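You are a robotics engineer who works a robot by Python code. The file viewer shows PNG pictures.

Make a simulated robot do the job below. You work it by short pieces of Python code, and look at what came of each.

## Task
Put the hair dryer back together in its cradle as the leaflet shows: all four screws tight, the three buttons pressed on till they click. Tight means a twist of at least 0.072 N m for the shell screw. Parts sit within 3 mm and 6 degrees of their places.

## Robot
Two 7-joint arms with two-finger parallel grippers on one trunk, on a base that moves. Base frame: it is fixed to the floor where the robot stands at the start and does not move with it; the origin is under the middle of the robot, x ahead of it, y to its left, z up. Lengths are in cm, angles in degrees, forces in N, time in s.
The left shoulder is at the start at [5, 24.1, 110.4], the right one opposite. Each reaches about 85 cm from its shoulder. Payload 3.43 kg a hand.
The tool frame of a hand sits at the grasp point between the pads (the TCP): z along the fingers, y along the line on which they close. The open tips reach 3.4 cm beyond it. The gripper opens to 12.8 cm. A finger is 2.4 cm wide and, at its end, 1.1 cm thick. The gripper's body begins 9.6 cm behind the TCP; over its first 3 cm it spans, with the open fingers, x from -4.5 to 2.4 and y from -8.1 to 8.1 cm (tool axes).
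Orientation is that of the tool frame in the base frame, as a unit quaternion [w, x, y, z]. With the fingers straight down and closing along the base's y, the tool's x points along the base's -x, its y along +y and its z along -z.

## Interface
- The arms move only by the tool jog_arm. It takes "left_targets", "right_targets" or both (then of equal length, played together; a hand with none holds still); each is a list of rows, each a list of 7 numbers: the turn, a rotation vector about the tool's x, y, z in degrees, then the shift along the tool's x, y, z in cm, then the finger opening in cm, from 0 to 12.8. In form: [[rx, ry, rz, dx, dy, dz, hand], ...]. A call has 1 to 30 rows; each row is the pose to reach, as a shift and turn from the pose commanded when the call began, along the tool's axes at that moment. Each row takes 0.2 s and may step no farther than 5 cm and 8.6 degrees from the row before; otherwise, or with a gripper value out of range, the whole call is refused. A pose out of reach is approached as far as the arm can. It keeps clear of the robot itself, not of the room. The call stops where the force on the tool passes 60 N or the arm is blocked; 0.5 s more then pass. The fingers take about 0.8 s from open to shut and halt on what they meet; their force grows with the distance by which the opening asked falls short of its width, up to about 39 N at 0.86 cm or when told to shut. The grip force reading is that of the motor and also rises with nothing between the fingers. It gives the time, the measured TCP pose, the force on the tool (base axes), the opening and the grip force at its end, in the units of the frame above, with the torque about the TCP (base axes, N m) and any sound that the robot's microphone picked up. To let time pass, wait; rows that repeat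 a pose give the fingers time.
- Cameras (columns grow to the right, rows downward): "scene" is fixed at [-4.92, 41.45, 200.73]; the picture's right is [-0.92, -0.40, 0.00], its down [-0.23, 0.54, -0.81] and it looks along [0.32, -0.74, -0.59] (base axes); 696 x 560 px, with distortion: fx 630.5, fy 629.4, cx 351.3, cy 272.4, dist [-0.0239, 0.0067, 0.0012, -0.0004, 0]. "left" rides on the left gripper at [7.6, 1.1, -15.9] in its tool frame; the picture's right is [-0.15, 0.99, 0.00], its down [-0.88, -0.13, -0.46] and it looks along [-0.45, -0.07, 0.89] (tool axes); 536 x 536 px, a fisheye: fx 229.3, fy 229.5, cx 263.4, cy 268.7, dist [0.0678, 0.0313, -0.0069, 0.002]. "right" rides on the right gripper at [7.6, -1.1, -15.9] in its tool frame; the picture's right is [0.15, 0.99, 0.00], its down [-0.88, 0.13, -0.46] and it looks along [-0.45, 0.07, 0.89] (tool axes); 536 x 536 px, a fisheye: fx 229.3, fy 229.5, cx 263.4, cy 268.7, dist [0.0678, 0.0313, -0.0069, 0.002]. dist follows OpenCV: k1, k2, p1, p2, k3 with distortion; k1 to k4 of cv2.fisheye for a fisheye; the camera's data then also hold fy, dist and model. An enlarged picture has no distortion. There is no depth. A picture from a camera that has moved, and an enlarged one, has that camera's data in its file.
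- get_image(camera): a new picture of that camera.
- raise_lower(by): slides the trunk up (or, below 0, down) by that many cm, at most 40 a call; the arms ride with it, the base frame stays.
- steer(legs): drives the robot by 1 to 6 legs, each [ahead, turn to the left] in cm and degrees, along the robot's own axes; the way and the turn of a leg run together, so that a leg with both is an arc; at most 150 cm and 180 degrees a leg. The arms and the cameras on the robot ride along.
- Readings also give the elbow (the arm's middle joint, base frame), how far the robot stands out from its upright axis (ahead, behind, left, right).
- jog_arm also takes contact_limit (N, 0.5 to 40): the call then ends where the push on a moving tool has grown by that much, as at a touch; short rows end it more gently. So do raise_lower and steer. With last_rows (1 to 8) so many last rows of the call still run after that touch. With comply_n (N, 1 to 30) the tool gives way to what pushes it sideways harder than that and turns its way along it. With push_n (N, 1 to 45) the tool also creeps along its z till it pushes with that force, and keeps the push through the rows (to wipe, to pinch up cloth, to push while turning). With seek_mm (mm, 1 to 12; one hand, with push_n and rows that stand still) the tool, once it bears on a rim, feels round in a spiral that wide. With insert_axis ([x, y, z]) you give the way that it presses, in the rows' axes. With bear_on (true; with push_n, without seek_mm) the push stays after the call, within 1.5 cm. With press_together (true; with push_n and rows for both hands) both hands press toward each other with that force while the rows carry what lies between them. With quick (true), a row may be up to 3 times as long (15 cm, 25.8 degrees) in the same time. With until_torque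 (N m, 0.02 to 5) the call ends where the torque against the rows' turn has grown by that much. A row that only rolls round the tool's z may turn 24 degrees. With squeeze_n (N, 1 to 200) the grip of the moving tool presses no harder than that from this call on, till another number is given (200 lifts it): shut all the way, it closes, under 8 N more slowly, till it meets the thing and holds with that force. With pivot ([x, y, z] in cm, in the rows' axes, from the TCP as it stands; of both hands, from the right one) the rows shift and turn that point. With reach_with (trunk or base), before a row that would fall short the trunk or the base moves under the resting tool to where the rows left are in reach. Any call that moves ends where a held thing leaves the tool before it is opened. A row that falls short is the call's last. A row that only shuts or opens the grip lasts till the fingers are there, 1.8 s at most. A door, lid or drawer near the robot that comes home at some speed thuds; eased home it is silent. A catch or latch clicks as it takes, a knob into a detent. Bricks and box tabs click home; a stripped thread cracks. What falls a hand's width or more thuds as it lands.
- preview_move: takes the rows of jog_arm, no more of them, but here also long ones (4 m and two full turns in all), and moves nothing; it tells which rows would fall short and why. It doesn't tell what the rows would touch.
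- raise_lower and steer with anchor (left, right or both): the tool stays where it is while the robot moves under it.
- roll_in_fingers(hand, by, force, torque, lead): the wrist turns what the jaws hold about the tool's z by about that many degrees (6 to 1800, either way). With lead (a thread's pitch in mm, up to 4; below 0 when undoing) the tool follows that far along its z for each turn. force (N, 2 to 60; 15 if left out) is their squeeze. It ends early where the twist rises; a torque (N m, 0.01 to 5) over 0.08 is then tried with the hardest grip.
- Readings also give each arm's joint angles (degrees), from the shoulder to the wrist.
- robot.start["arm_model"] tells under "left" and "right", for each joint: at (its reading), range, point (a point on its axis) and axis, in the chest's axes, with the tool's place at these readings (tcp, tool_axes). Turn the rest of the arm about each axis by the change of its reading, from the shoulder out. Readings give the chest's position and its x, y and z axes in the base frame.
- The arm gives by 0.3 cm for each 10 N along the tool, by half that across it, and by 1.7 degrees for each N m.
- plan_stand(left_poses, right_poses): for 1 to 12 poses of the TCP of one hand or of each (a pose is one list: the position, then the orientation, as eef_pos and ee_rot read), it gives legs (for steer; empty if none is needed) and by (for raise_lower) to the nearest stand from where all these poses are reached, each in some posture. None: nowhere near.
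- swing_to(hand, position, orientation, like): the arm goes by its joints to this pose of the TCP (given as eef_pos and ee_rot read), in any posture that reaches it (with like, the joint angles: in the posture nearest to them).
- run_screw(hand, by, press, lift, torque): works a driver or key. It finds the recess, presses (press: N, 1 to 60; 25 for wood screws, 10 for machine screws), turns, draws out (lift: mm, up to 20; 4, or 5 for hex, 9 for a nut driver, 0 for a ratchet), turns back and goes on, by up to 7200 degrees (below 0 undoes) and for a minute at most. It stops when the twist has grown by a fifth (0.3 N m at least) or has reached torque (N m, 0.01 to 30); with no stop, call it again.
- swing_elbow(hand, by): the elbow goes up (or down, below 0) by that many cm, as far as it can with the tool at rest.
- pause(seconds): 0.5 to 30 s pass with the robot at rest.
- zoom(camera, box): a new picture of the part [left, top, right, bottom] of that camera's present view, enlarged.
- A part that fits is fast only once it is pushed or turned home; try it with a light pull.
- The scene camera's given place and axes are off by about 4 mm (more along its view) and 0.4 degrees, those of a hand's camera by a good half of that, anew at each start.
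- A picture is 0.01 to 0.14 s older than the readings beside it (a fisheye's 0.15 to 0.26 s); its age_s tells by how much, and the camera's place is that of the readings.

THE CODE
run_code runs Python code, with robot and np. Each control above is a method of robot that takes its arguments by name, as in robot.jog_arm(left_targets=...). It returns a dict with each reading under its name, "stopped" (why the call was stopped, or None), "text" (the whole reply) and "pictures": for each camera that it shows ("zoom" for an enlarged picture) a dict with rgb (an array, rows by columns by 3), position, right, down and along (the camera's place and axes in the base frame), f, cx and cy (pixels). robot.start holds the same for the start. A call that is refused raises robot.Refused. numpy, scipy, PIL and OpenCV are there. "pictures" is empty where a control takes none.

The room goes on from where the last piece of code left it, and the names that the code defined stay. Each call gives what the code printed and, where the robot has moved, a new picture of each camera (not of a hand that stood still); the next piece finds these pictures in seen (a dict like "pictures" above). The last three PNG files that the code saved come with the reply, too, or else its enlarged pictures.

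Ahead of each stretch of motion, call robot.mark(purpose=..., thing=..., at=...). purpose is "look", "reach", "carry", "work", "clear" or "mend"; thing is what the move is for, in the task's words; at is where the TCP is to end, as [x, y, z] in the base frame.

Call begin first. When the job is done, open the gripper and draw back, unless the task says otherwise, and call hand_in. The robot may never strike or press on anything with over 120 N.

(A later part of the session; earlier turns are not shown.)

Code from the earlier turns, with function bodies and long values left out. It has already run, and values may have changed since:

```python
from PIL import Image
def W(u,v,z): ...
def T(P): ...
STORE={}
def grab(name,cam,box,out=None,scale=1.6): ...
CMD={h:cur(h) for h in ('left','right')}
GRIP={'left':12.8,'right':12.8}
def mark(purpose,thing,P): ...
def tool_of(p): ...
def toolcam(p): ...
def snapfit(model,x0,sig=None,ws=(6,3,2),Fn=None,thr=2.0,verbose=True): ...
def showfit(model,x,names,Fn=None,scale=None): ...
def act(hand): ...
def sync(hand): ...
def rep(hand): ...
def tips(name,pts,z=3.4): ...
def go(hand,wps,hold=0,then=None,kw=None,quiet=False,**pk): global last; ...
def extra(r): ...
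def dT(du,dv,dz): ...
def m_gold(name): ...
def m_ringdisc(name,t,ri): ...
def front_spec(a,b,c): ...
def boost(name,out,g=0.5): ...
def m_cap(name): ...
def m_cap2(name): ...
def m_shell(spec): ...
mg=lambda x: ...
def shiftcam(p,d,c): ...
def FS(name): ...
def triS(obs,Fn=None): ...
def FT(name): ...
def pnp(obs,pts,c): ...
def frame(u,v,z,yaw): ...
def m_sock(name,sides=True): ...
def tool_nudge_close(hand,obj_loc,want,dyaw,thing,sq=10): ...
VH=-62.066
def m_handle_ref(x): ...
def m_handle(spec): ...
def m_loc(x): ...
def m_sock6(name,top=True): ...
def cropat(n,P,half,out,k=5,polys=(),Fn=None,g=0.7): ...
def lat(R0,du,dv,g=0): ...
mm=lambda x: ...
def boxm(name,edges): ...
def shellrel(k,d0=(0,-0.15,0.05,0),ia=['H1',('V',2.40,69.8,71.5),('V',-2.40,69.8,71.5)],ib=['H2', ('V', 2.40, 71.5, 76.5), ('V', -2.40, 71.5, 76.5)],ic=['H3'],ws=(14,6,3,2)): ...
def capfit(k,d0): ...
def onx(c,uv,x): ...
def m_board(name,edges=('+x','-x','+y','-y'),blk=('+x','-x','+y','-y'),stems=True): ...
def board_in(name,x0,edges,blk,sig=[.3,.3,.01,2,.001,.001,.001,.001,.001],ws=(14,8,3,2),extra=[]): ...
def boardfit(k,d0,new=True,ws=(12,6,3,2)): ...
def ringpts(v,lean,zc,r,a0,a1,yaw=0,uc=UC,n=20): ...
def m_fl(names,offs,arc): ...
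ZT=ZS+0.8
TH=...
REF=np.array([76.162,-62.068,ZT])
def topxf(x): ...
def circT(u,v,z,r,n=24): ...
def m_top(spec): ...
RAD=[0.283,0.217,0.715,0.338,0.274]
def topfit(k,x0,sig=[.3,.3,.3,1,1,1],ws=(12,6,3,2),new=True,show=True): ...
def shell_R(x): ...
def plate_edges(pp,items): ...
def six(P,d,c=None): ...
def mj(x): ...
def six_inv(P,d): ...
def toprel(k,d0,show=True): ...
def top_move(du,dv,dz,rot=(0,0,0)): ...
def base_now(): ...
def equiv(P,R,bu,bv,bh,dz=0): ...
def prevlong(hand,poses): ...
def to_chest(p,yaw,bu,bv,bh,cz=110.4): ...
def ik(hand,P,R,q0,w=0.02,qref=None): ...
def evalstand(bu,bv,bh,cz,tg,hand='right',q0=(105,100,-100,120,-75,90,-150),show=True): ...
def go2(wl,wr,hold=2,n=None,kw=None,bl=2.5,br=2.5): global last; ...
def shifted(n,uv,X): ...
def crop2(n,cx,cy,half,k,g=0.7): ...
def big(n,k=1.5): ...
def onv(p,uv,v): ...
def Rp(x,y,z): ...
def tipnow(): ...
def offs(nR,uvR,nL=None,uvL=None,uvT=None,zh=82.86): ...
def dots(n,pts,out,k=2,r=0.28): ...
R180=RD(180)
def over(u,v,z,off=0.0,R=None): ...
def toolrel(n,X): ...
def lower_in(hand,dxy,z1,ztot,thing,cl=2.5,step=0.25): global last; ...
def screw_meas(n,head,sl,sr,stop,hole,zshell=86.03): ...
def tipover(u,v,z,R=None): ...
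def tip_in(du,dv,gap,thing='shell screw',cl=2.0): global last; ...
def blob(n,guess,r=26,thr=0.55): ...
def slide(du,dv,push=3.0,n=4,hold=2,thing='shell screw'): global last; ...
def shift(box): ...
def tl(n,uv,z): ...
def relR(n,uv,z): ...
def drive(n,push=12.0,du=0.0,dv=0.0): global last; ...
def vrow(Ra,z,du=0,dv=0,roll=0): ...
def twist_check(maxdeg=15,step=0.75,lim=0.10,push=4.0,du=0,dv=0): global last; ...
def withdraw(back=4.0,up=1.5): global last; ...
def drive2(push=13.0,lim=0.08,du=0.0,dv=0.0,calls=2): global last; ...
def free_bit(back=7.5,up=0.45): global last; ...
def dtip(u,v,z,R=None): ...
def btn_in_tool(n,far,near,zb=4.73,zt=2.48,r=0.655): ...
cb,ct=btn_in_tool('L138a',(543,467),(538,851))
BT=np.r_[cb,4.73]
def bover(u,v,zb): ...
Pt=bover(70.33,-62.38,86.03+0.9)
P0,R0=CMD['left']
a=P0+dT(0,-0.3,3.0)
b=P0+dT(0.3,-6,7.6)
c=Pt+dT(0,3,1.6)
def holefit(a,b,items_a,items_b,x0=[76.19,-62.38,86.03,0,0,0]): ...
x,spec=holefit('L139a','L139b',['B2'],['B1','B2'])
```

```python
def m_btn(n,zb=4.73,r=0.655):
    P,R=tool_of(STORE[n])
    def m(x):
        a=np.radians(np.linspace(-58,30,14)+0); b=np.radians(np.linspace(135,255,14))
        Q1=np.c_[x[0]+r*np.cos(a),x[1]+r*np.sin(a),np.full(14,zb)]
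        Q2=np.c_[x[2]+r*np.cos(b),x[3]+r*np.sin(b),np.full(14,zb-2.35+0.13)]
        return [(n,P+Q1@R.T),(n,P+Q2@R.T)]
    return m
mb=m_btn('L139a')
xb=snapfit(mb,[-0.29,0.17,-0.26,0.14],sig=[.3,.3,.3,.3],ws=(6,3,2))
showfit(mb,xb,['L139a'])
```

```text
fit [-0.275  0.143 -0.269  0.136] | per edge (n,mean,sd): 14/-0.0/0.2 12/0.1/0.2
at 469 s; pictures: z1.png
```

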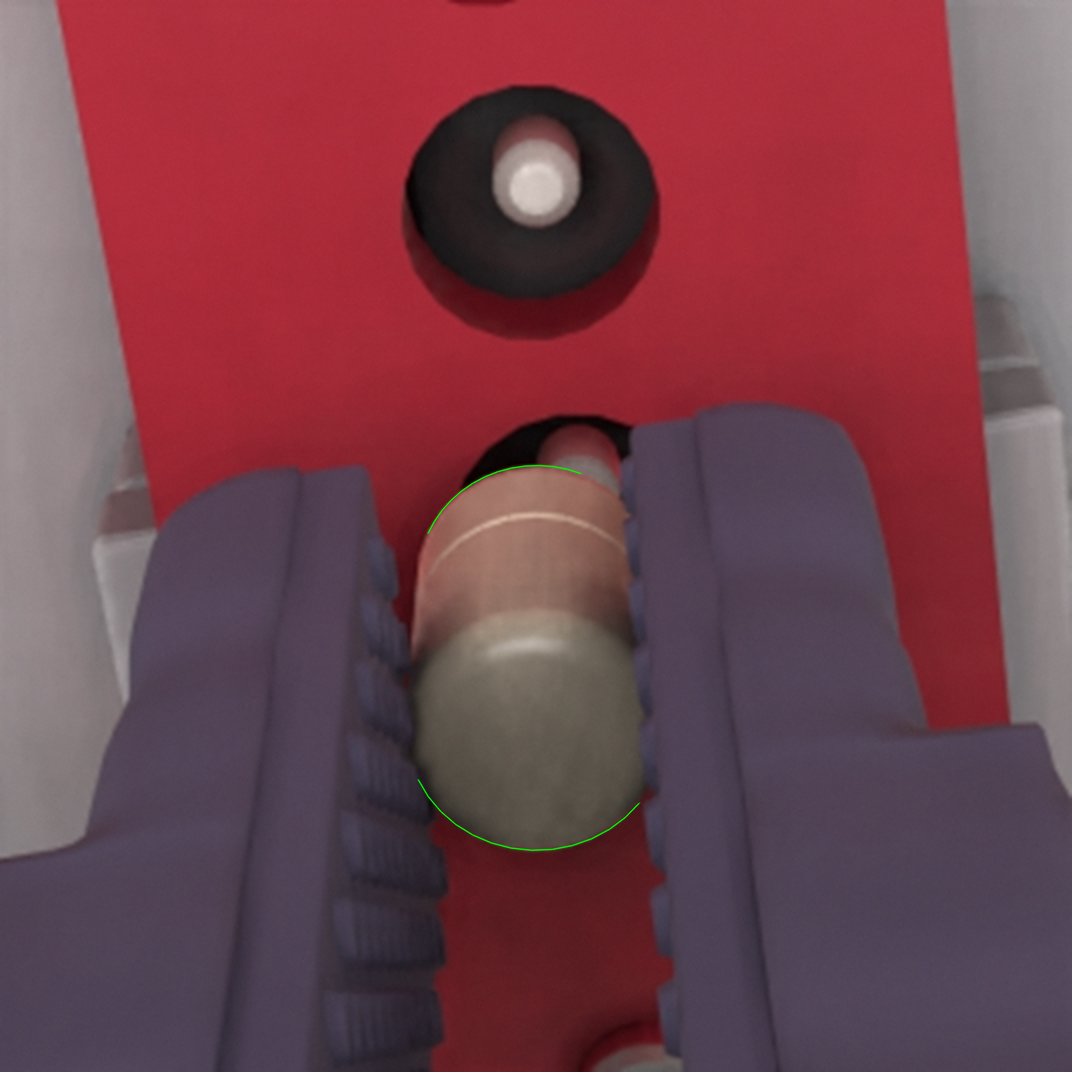

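```python
lower_in('left',(-0.125,0.18),0.6,2.4,'button',cl=2.5,step=0.2)
grab('L140a','left',[235,210,295,270],'L140a.png',2)
grab('L140b','left',[200,150,330,280],None,2)
grab('R140b','right',[400,170,460,250],'R140b.png',1.6)
x,spec=holefit('L140a','L140b',['B2'],['B1','B2'])
X=topxf(x)([TH['B3'][0],TH['B3'][1],ZT])[0]; print(toolrel('L140a',X).round(3))
```

```text
left t 471.2 stop: stopped in row 6 (left hand): the force on the tool changed by as much as was asked; the commanded pose now lies on the row's line, as far along as the tool got | T [ 70.495 -62.316  90.636] yaw 180.21 tilt [ 0.09 -0.12] | F [0.6 0.1 1.3] M [-0.    0.01  0.04] gap 1.21 gf 21.8 | q [89.5, 6.2, -103.9, 94.7, -91.7, 76.0, 95.1] | err [0. 0. 0.] read [ 0.03  0.06 -0.06] chest z 122.32
   > stopped in row 6 (left hand): the force on the tool changed by as much as was asked; the commanded pose now lies on the row's line, as far along as the tool got
went (tool) [-0.14  0.32  1.15]
fit [ 76.106 -62.364  86.106  -0.086   0.      0.   ] | per edge (n,mean,sd): 24/-0.2/0.2 24/0.1/0.2 24/0.1/0.2
[-0.259  0.027  4.53 ]
at 471 s; pictures: scene, left, L140a.png, R140b.png
```

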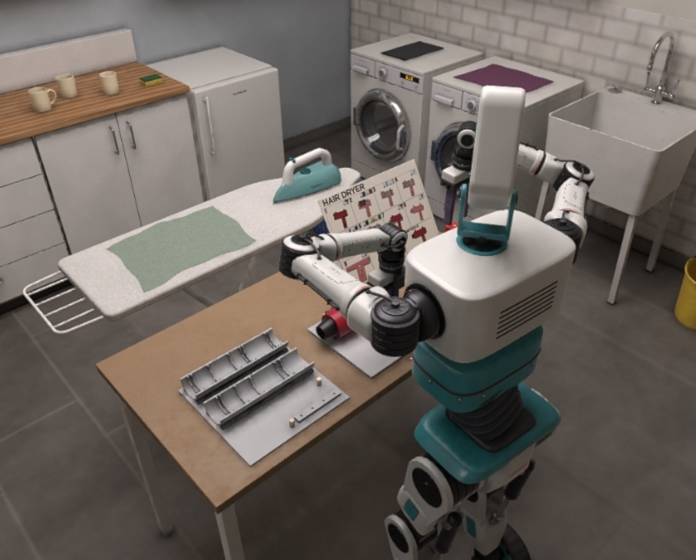

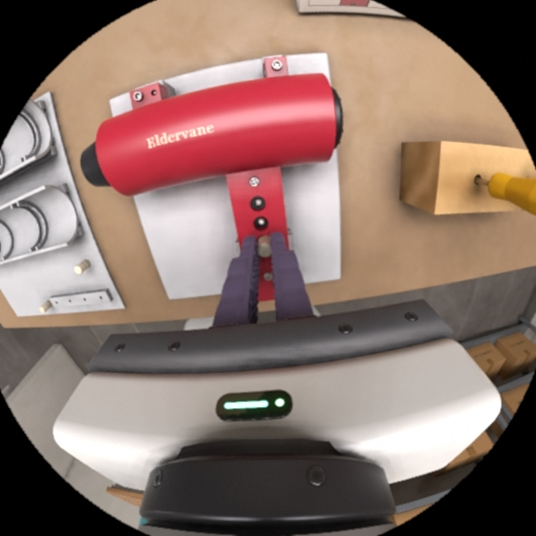

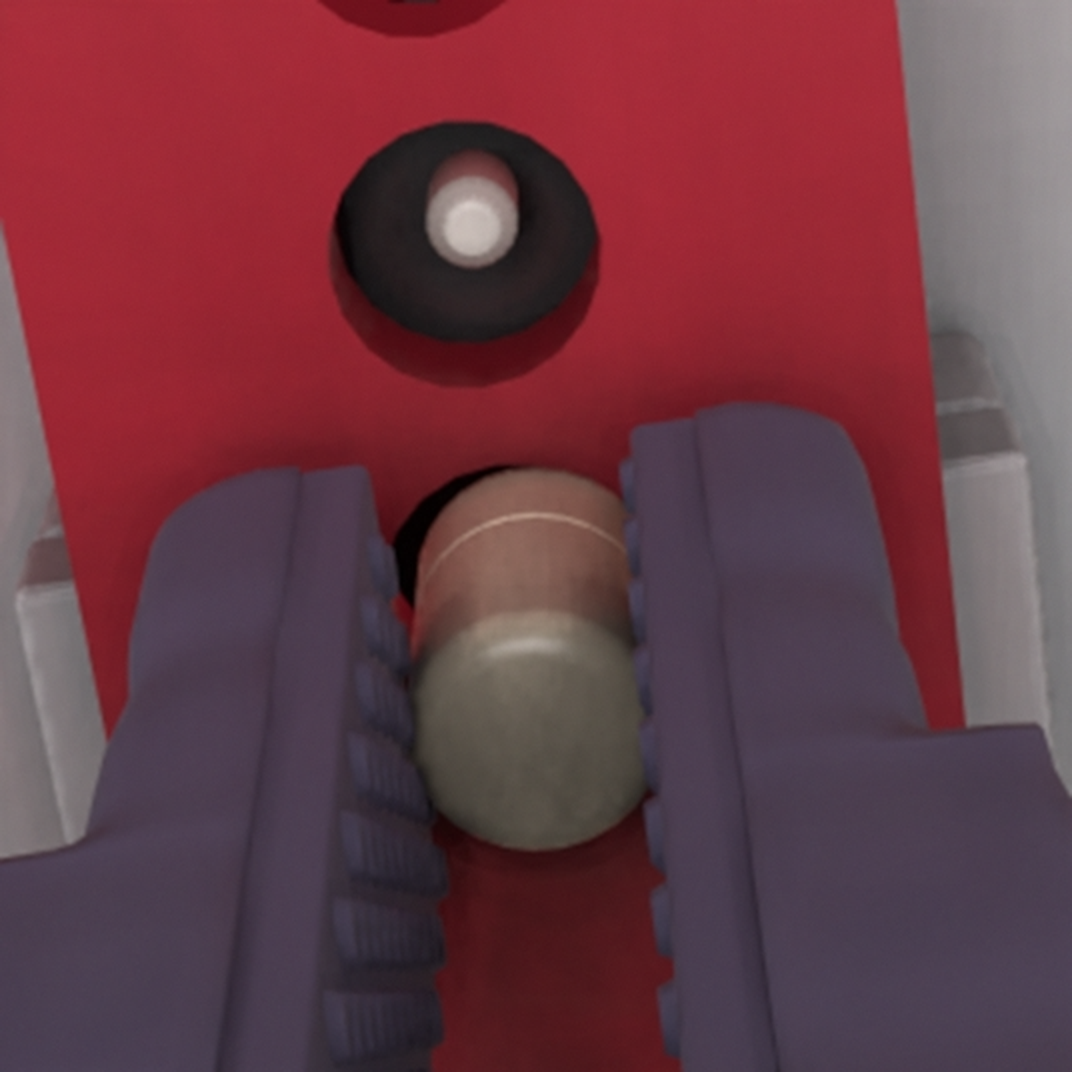

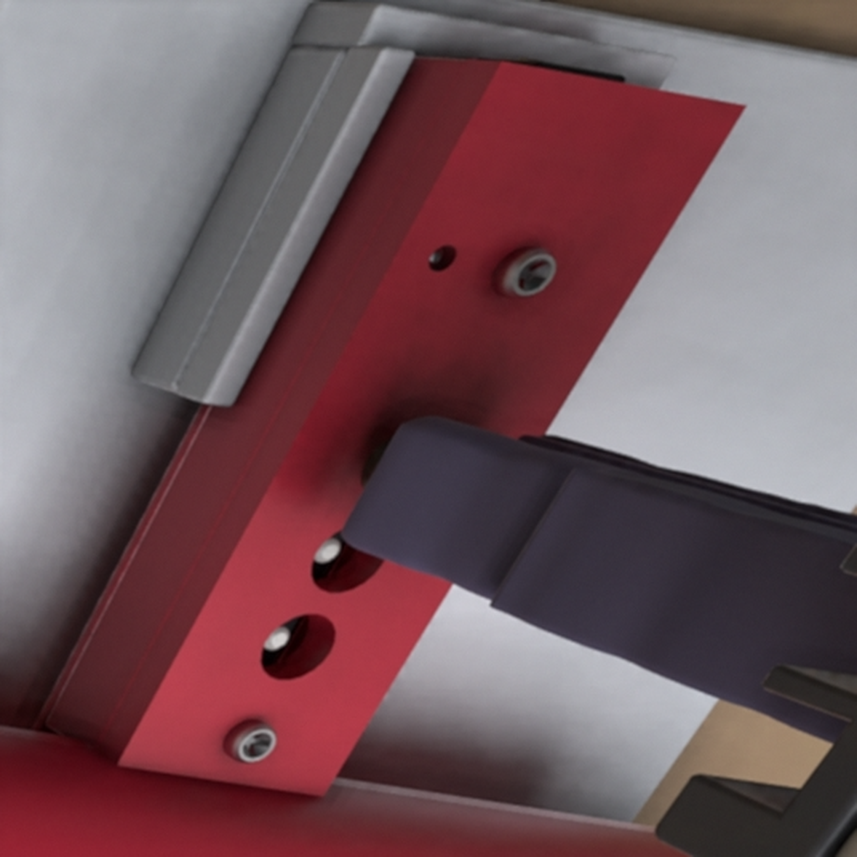

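```python
Pa,Ra=act('left'); mark('carry','button',Pa+dT(-0.05,0.13,-0.9))
rows=[lat(Ra,-0.02,0.05),lat(Ra,-0.04,0.10),lat(Ra,-0.055,0.135)]+[lat(Ra,-0.055,0.135)]*9
last=robot.jog_arm(left_targets=rows,push_n=3); sync('left'); rep('left'); extra(last)
print('went',T(CMD['left'][0]-Pa).round(2))
grab('L141a','left',[235,210,295,270],'L141a.png',2)
grab('L141b','left',[200,150,330,280],None,2)
x,spec=holefit('L141a','L141b',['B2'],['B1','B2'])
X=topxf(x)([TH['B3'][0],TH['B3'][1],ZT])[0]; print(toolrel('L141a',X).round(3))
```

```text
left t 473.9 stop: None | T [ 70.573 -62.158  89.702] yaw 180.13 tilt [ 0.04 -0.12] | F [-1.2 -0.2 -0.5] M [-0.03  0.01  0.  ] gap 1.21 gf 22.6 | q [88.6, 6.2, -104.7, 94.4, -92.7, 75.2, 95.1] | err [0. 0. 0.] read [-0.07 -0.01 -0.15] chest z 122.33
   > left_mean force: [0.21, -0.2, -0.24]
   > right_mean force: [0.07, 0.26, -0.1]
went [ 0.08  0.16 -0.93]
fit [ 76.174 -62.345  86.053  -0.194   0.      0.   ] | per edge (n,mean,sd): 24/-0.3/0.4 24/0.1/0.2 23/0.2/0.3
[-0.264  0.157  3.65 ]
at 474 s; pictures: scene, left, L141a.png
```

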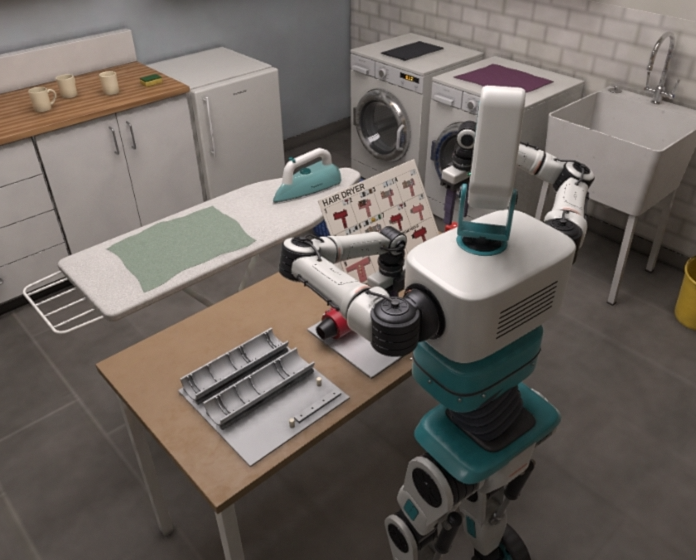

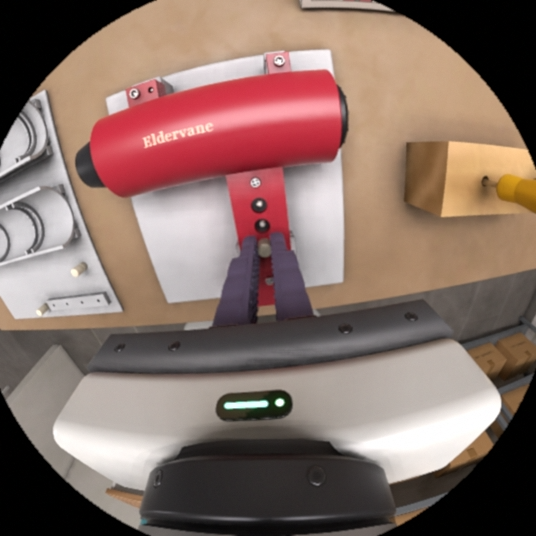

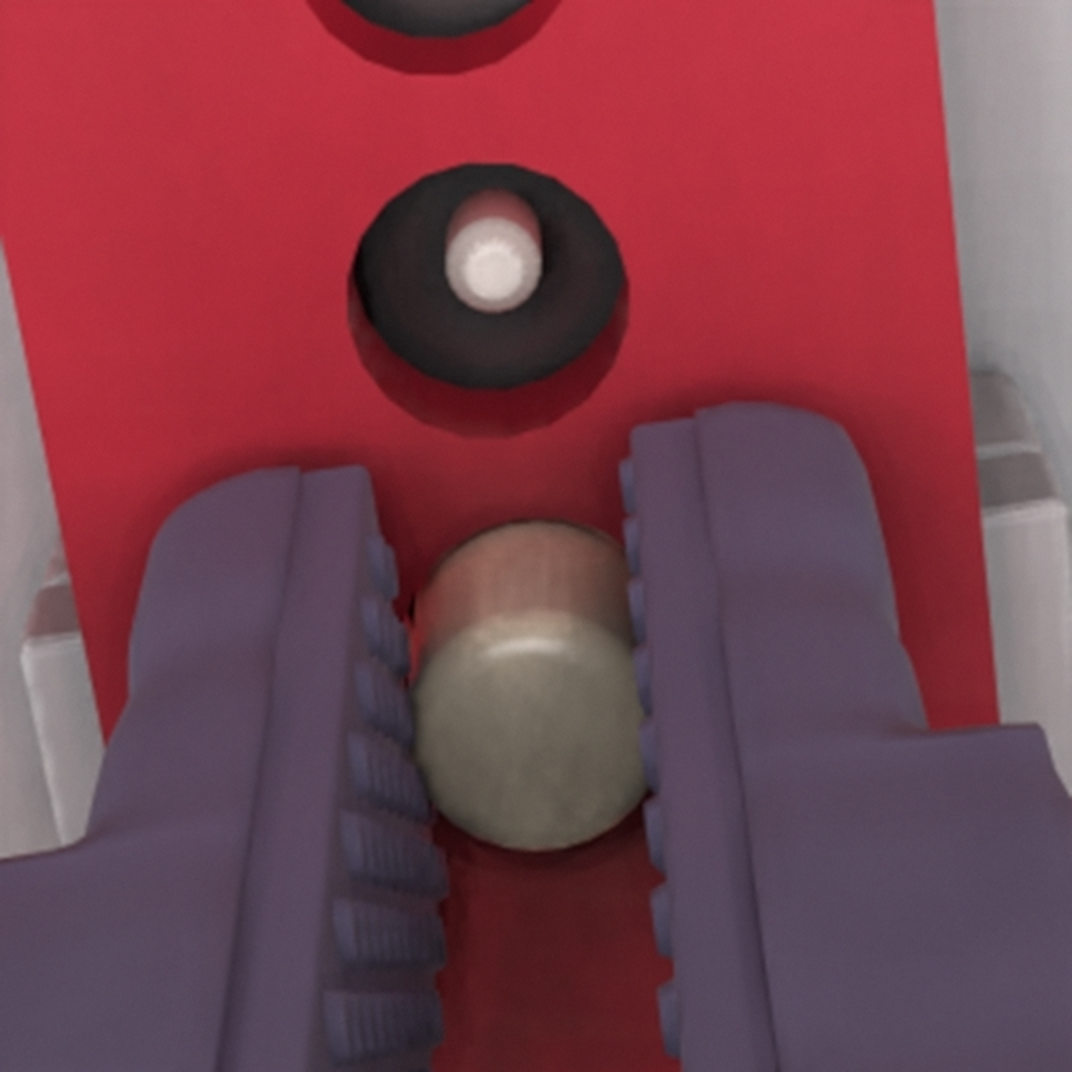

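```python
Pa,Ra=act('left'); mark('work','button',Pa+dT(0,0,-0.3))
rows=[lat(Ra,0,0)]*7
last=robot.jog_arm(left_targets=rows,push_n=12); sync('left'); rep('left'); extra(last)
print(last['text'][-600:])
print('went',T(CMD['left'][0]-Pa).round(2))
grab('L142a','left',[235,210,295,270],'L142a.png',2)
grab('L142b','left',[200,150,330,280],None,2)
grab('R142b','right',[415,195,445,235],'R142b.png',1.6)
x,spec=holefit('L142a','L142b',['B2'],['B1','B2'])
X=topxf(x)([TH['B3'][0],TH['B3'][1],ZT])[0]; print(toolrel('L142a',X).round(3))
```

```text
left t 475.5 stop: None | T [ 70.453 -62.24   89.468] yaw 180.16 tilt [ 0.14 -0.17] | F [ 1.3  0.9 11.3] M [ 0.06  0.04 -0.01] gap 1.21 gf 22.1 | q [88.3, 6.1, -104.9, 94.3, -93.1, 75.0, 95.2] | err [0. 0. 0.] read [ 0.09  0.09 -0.1 ] chest z 121.97
   > left_mean force: [0.08, 0.97, 10.27]
   > right_mean force: [0.04, 0.04, -0.09]
   > heard: snap
5, 0.978, -0.005]
right_wrist_force: [-0.5, -0.4, -1.0]
right_mean force: [0.04, 0.04, -0.09]
right_torque: [0.02, 0.0, 0.0]
right_finger_gap: 5.8
right_grip_force: 0.0
right_joint angles: [89.3, 61.9, -71.9, 100.4, 91.2, -104.7, 32.4]
right_elbow: [0.93, -117.53, 122.63]
left joints allow a turn about the tool's z of: [260.0, -80.0]
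trunk travel left (down, up): [-39.3, 0.8]
robot x, y, heading: [8.07, -63.26, -29.8]
stands out: [50.1, 28.0, 31.0, 57.3]
chest position: [7.79, -63.02, 121.97]
chest axes: [[0.8679, -0.4968, 0.0007], [0.4968, 0.8679, -0.0001], [-0.0005, 0.0005, 1.0]]
heard: snap
went [-0.12 -0.08 -0.23]
fit [ 76.071 -62.382  86.141  -0.134   0.      0.   ] | per edge (n,mean,sd): 24/-0.2/0.4 23/0.1/0.2 24/0.2/0.3
[-0.253  0.116  3.327]
at 476 s; pictures: scene, L142a.png, R142b.png
```

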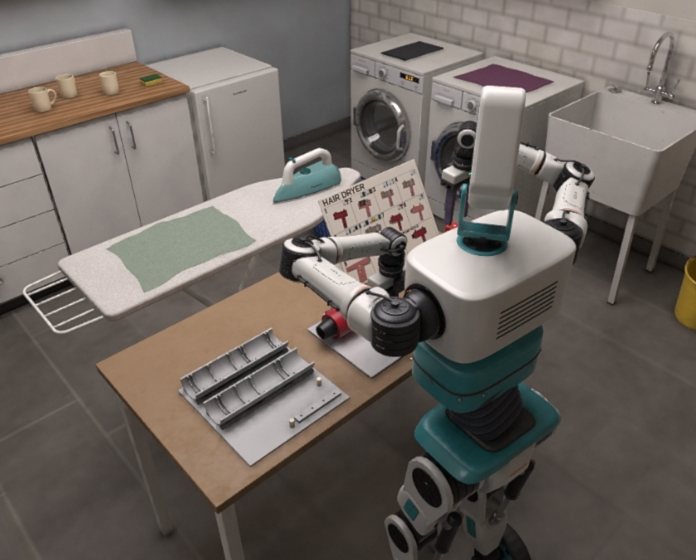

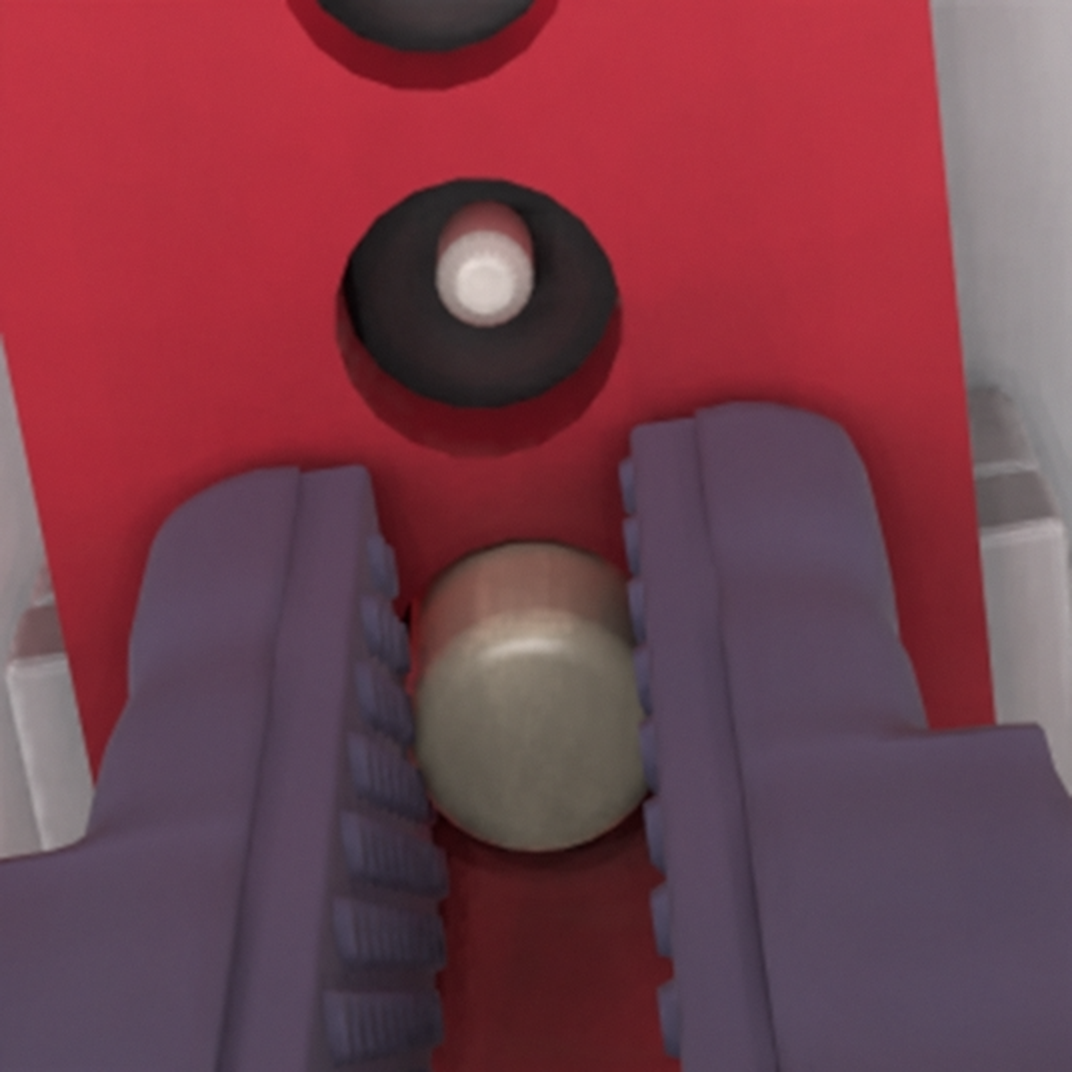

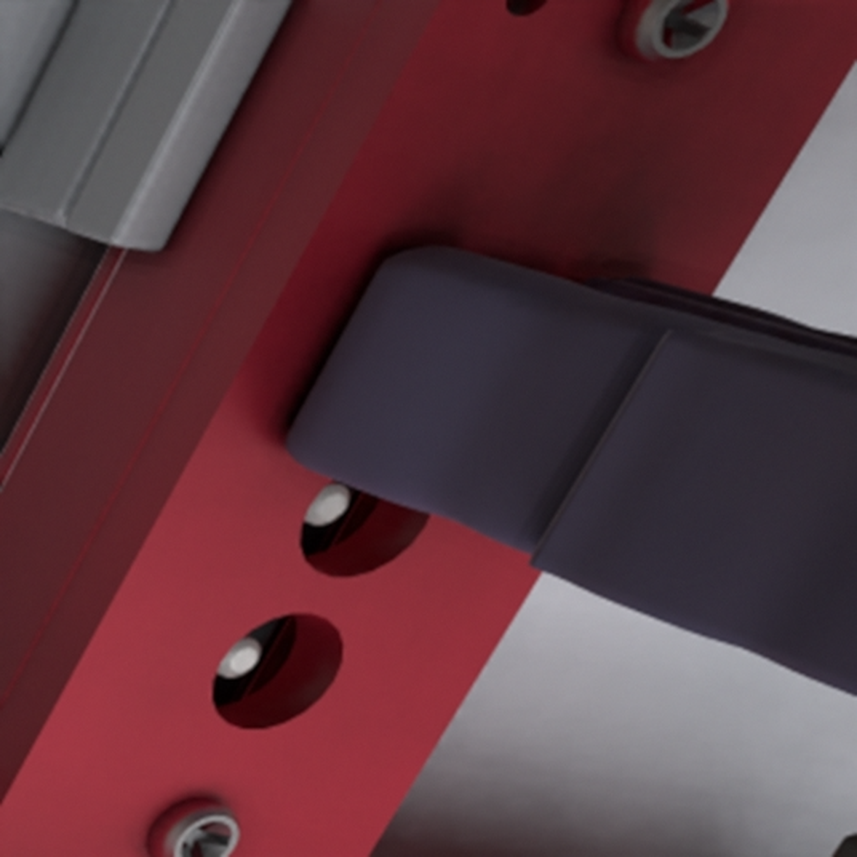

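```python
r=robot.get_image(camera='left'); print(r['text'][:900]); print([k for k in r])
```

```text
taken
['stopped', 'text', 'taken', 'pictures']
at 476 s; pictures: none, as the robot has not moved
```

```python
last=robot.pause(seconds=0.5); rep('left'); extra(last)
```

```text
left t 476.0 stop: None | T [ 70.461 -62.24   89.468] yaw 180.18 tilt [ 0.14 -0.18] | F [ 0.9  0.6 11. ] M [0.04 0.02 0.01] gap 1.21 gf 21.9 | q [88.3, 6.1, -104.8, 94.3, -93.1, 75.0, 95.2] | err [0.01 0.   0.  ] read [ 0.08  0.08 -0.1 ] chest z 121.97
   > left_mean force: [0.27, 0.74, 10.86]
   > right_mean force: [0.34, 0.1, -0.04]
at 476 s; pictures: scene
```

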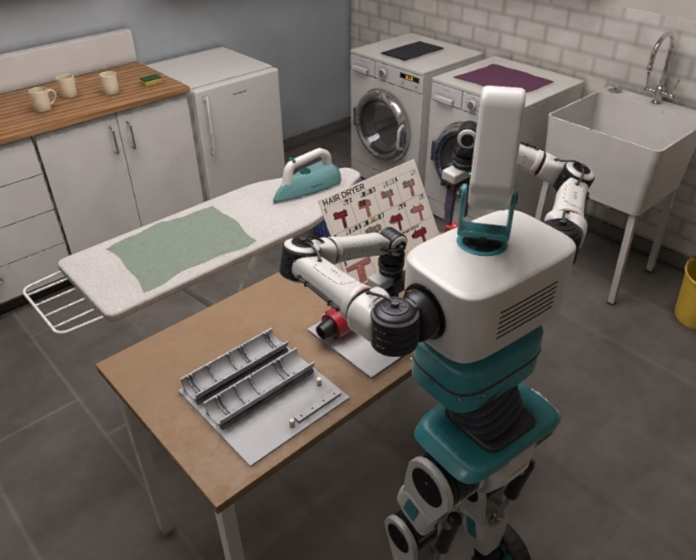

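```python
Pa,Ra=act('left'); mark('work','button',Pa+dT(0,0,0.08))
rows=[[0,0,0,0,0,-z,0] for z in (0.2,0.34,0.42,0.42,0.42,0.42)]
last=robot.jog_arm(left_targets=rows); sync('left'); rep('left'); extra(last)
print('went',T(CMD['left'][0]-Pa).round(2))
grab('L143a','left',[235,210,295,270],None,2)
grab('L143b','left',[200,150,330,280],None,2)
x,spec=holefit('L143a','L143b',['B2'],['B1','B2'])
X=topxf(x)([TH['B3'][0],TH['B3'][1],ZT])[0]; print(toolrel('L143a',X).round(3))
Image.fromarray(np.hstack([crop2(k,530,560,150,3) for k in ['L142a','L143a']])).save('cmp.png')
```

```text
left t 477.3 stop: None | T [ 70.614 -62.137  89.424] yaw 180.27 tilt [ 0.01 -0.27] | F [-1.5 -1.4  2.3] M [-0.02  0.01 -0.03] gap 1.21 gf 22.8 | q [88.3, 6.2, -104.8, 94.2, -92.9, 75.0, 94.9] | err [0. 0. 0.] read [-0.03  0.01 -0.04] chest z 121.97
   > left_mean force: [-1.15, -0.19, 2.4]
   > right_mean force: [-0.32, -0.2, 0.04]
went [ 0.15  0.1  -0.04]
fit [ 76.194 -62.29   86.086  -0.047   0.      0.   ] | per edge (n,mean,sd): 24/-0.2/0.4 24/0.1/0.2 24/0.2/0.2
[-0.283  0.129  3.339]
at 477 s; pictures: scene, cmp.png
```

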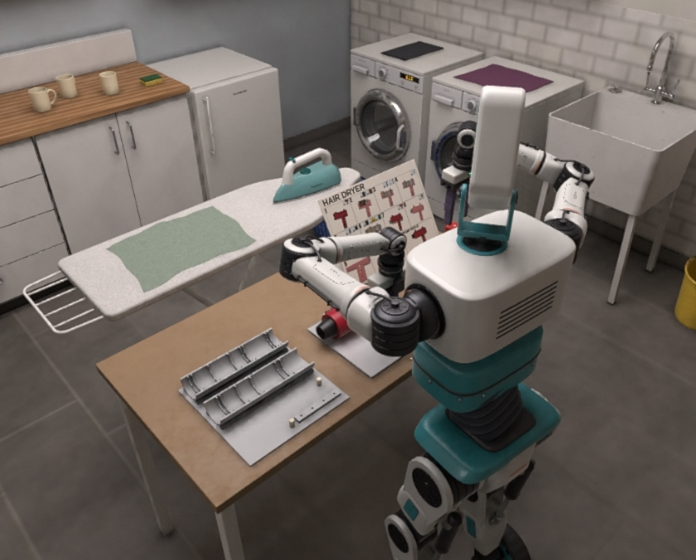

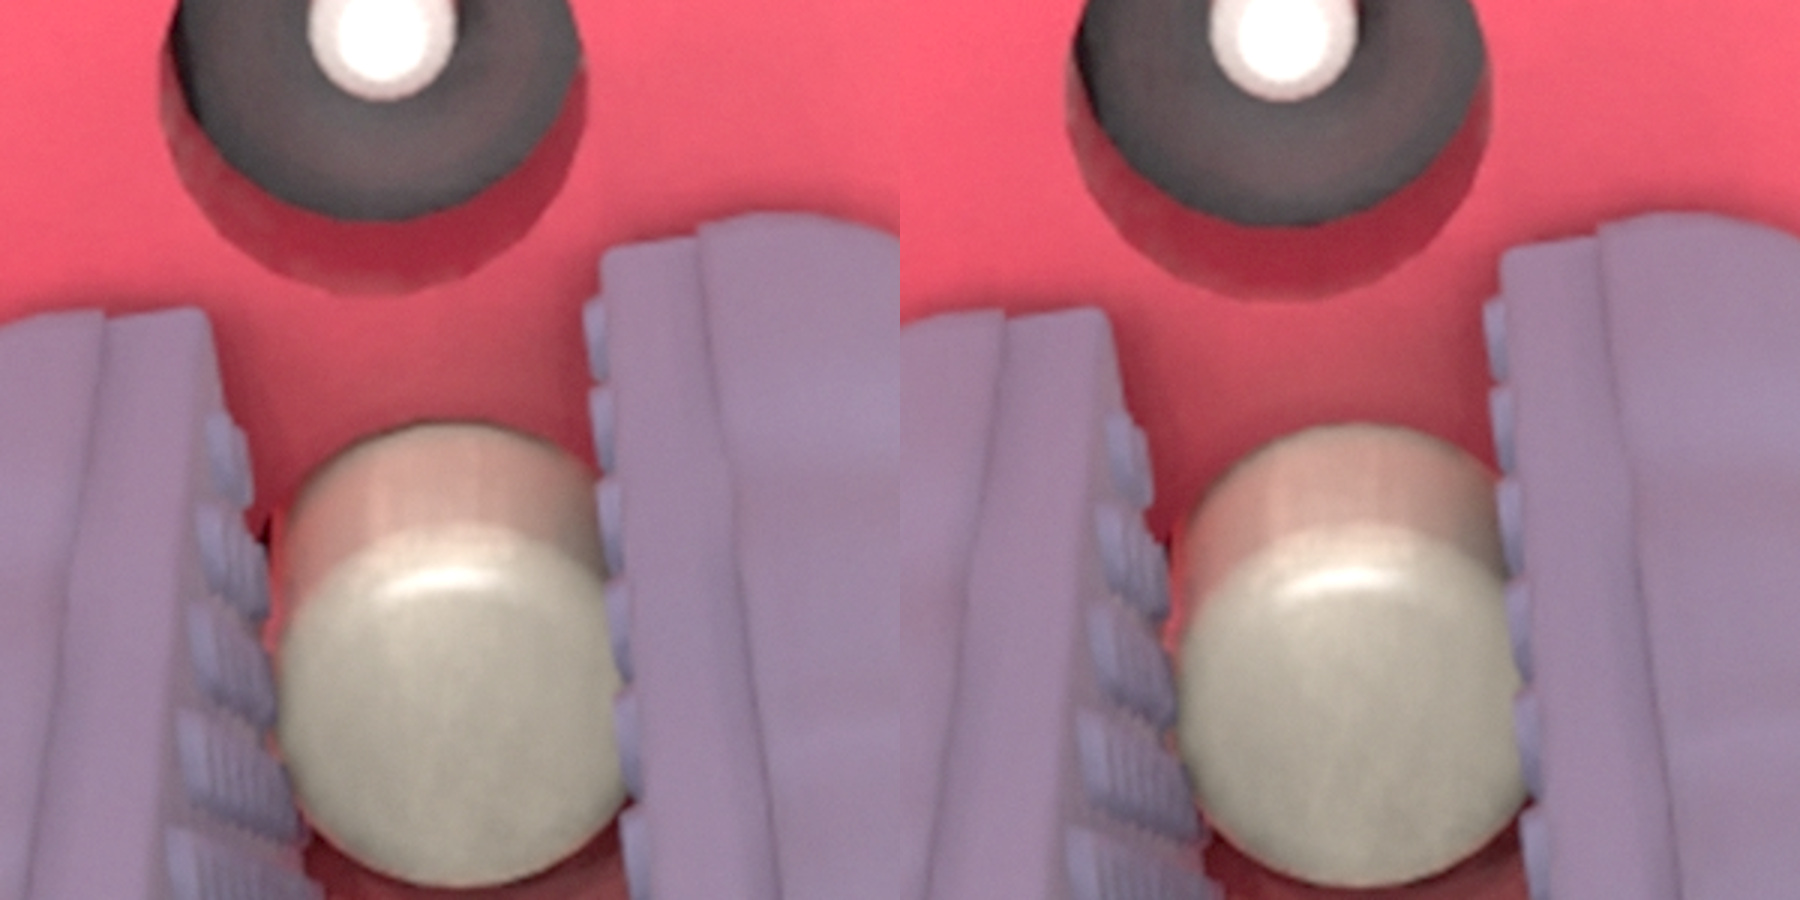

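```python
Pa,Ra=act('left'); mark('work','button',Pa+dT(0,0,0.08))
rows=[[0,0,0,0,0,-z,0] for z in (0.16,0.28,0.28,0.28,0.28)]
last=robot.jog_arm(left_targets=rows); sync('left'); rep('left'); extra(last)
print('went',T(CMD['left'][0]-Pa).round(2))
grab('L144a','left',[235,210,295,270],None,2)
grab('L144b','left',[200,150,330,280],None,2)
grab('R144b','right',[400,170,460,250],'R144b.png',1.6)
x,spec=holefit('L144a','L144b',['B2'],['B1','B2'])
X=topxf(x)([TH['B3'][0],TH['B3'][1],ZT])[0]; print(toolrel('L144a',X).round(3))
Image.fromarray(np.hstack([crop2(k,530,560,150,3) for k in ['L143a','L144a']])).save('cmp.png')
```

```text
left t 478.4 stop: None | T [ 70.543 -62.263  89.553] yaw 180.20 tilt [ 0.04 -0.07] | F [-0.  -1.   0.3] M [-0.01  0.02 -0.02] gap 1.21 gf 22.7 | q [88.4, 6.2, -104.7, 94.3, -92.8, 75.2, 95.0] | err [0. 0. 0.] read [ 0.    0.08 -0.1 ] chest z 121.97
   > left_mean force: [0.11, -0.03, -0.25]
   > right_mean force: [0.1, -0.18, 0.37]
went [-0.07 -0.13  0.13]
fit [ 76.127 -62.435  86.113  -0.148   0.      0.   ] | per edge (n,mean,sd): 24/-0.2/0.3 24/0.2/0.2 24/0.1/0.2
[-0.281  0.149  3.44 ]
at 478 s; pictures: scene, R144b.png, cmp.png
```

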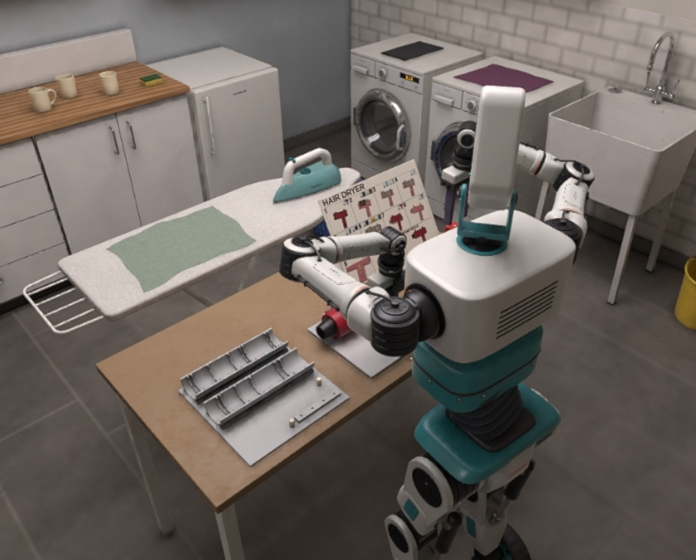

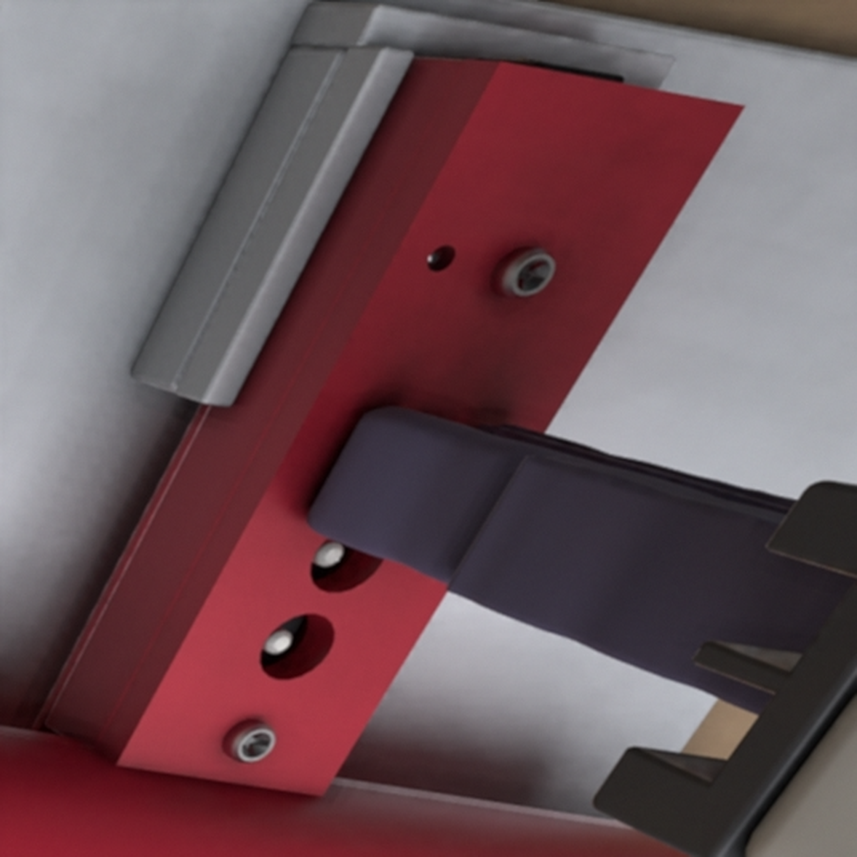

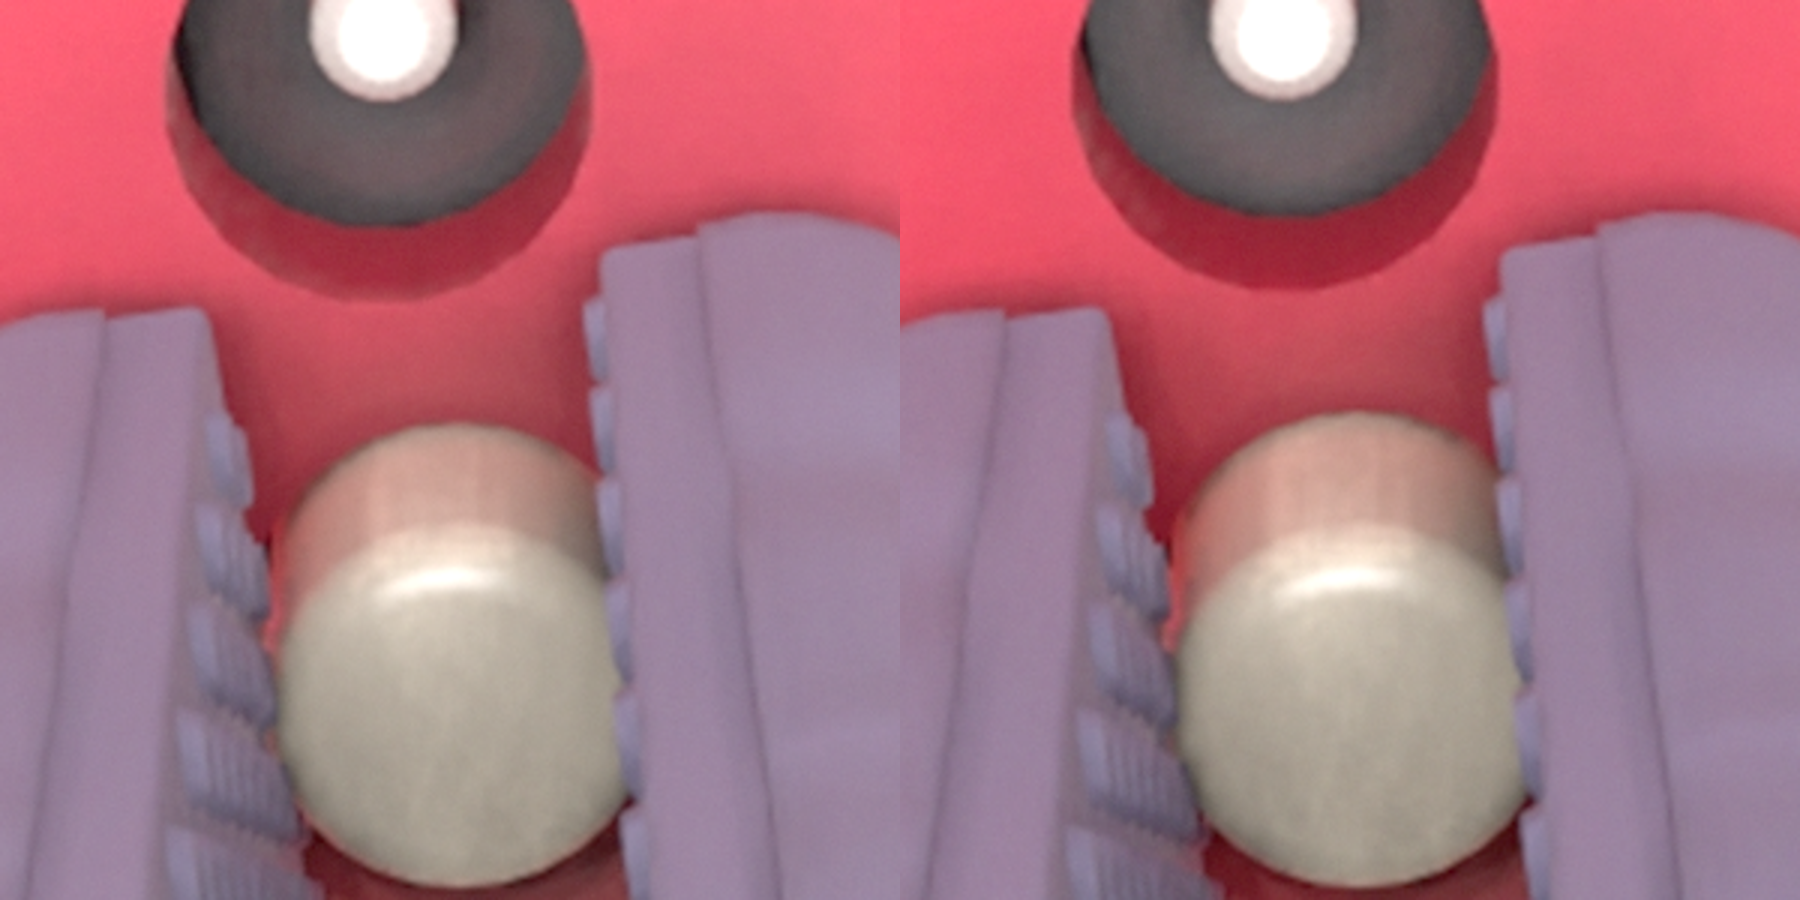

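```python
P0,R0=CMD['left']; mark('clear','button',P0+dT(0,0,3))
last=robot.jog_arm(left_targets=[[0,0,0,0,0,0.14,0],[0,0,0,0,0,0.14,2.6]]); sync('left'); GRIP['left']=2.6
P0,R0=CMD['left']
Pt=over(69.45,-36.0,86.9); mark('reach','button',Pt)
go('left',[(P0+dT(0,0,2.6),R180,2.6,2.0),(over(69.5,-41,91.5),R180,2.6),(Pt+dT(0,0,2.0),R180,2.6,3.0),(Pt,R180,2.6,1.5)],hold=2,blend=2.0)
grab('L145a','left',[235,210,295,270],'L145a.png',2)
grab('R145b','right',[400,170,460,250],'R145b.png',1.6)
```

```text
left t 482.3 stop: None | T [ 69.742 -35.743  86.94 ] yaw 179.90 tilt [0.01 0.03] | F [ 0.1  0.1 -0.6] M [-0.03  0.04 -0.02] gap 2.61 gf 0.1 | q [90.0, 55.3, -114.9, 124.0, -104.6, 69.6, 77.4] | err [0.11 0.14 0.04] read [-0.12  0.01  0.01] chest z 122.24
   > left_mean force: [0.22, -0.14, -0.36]
   > right_mean force: [0.45, 0.5, 0.4]
at 482 s; pictures: scene, left, L145a.png, R145b.png
```

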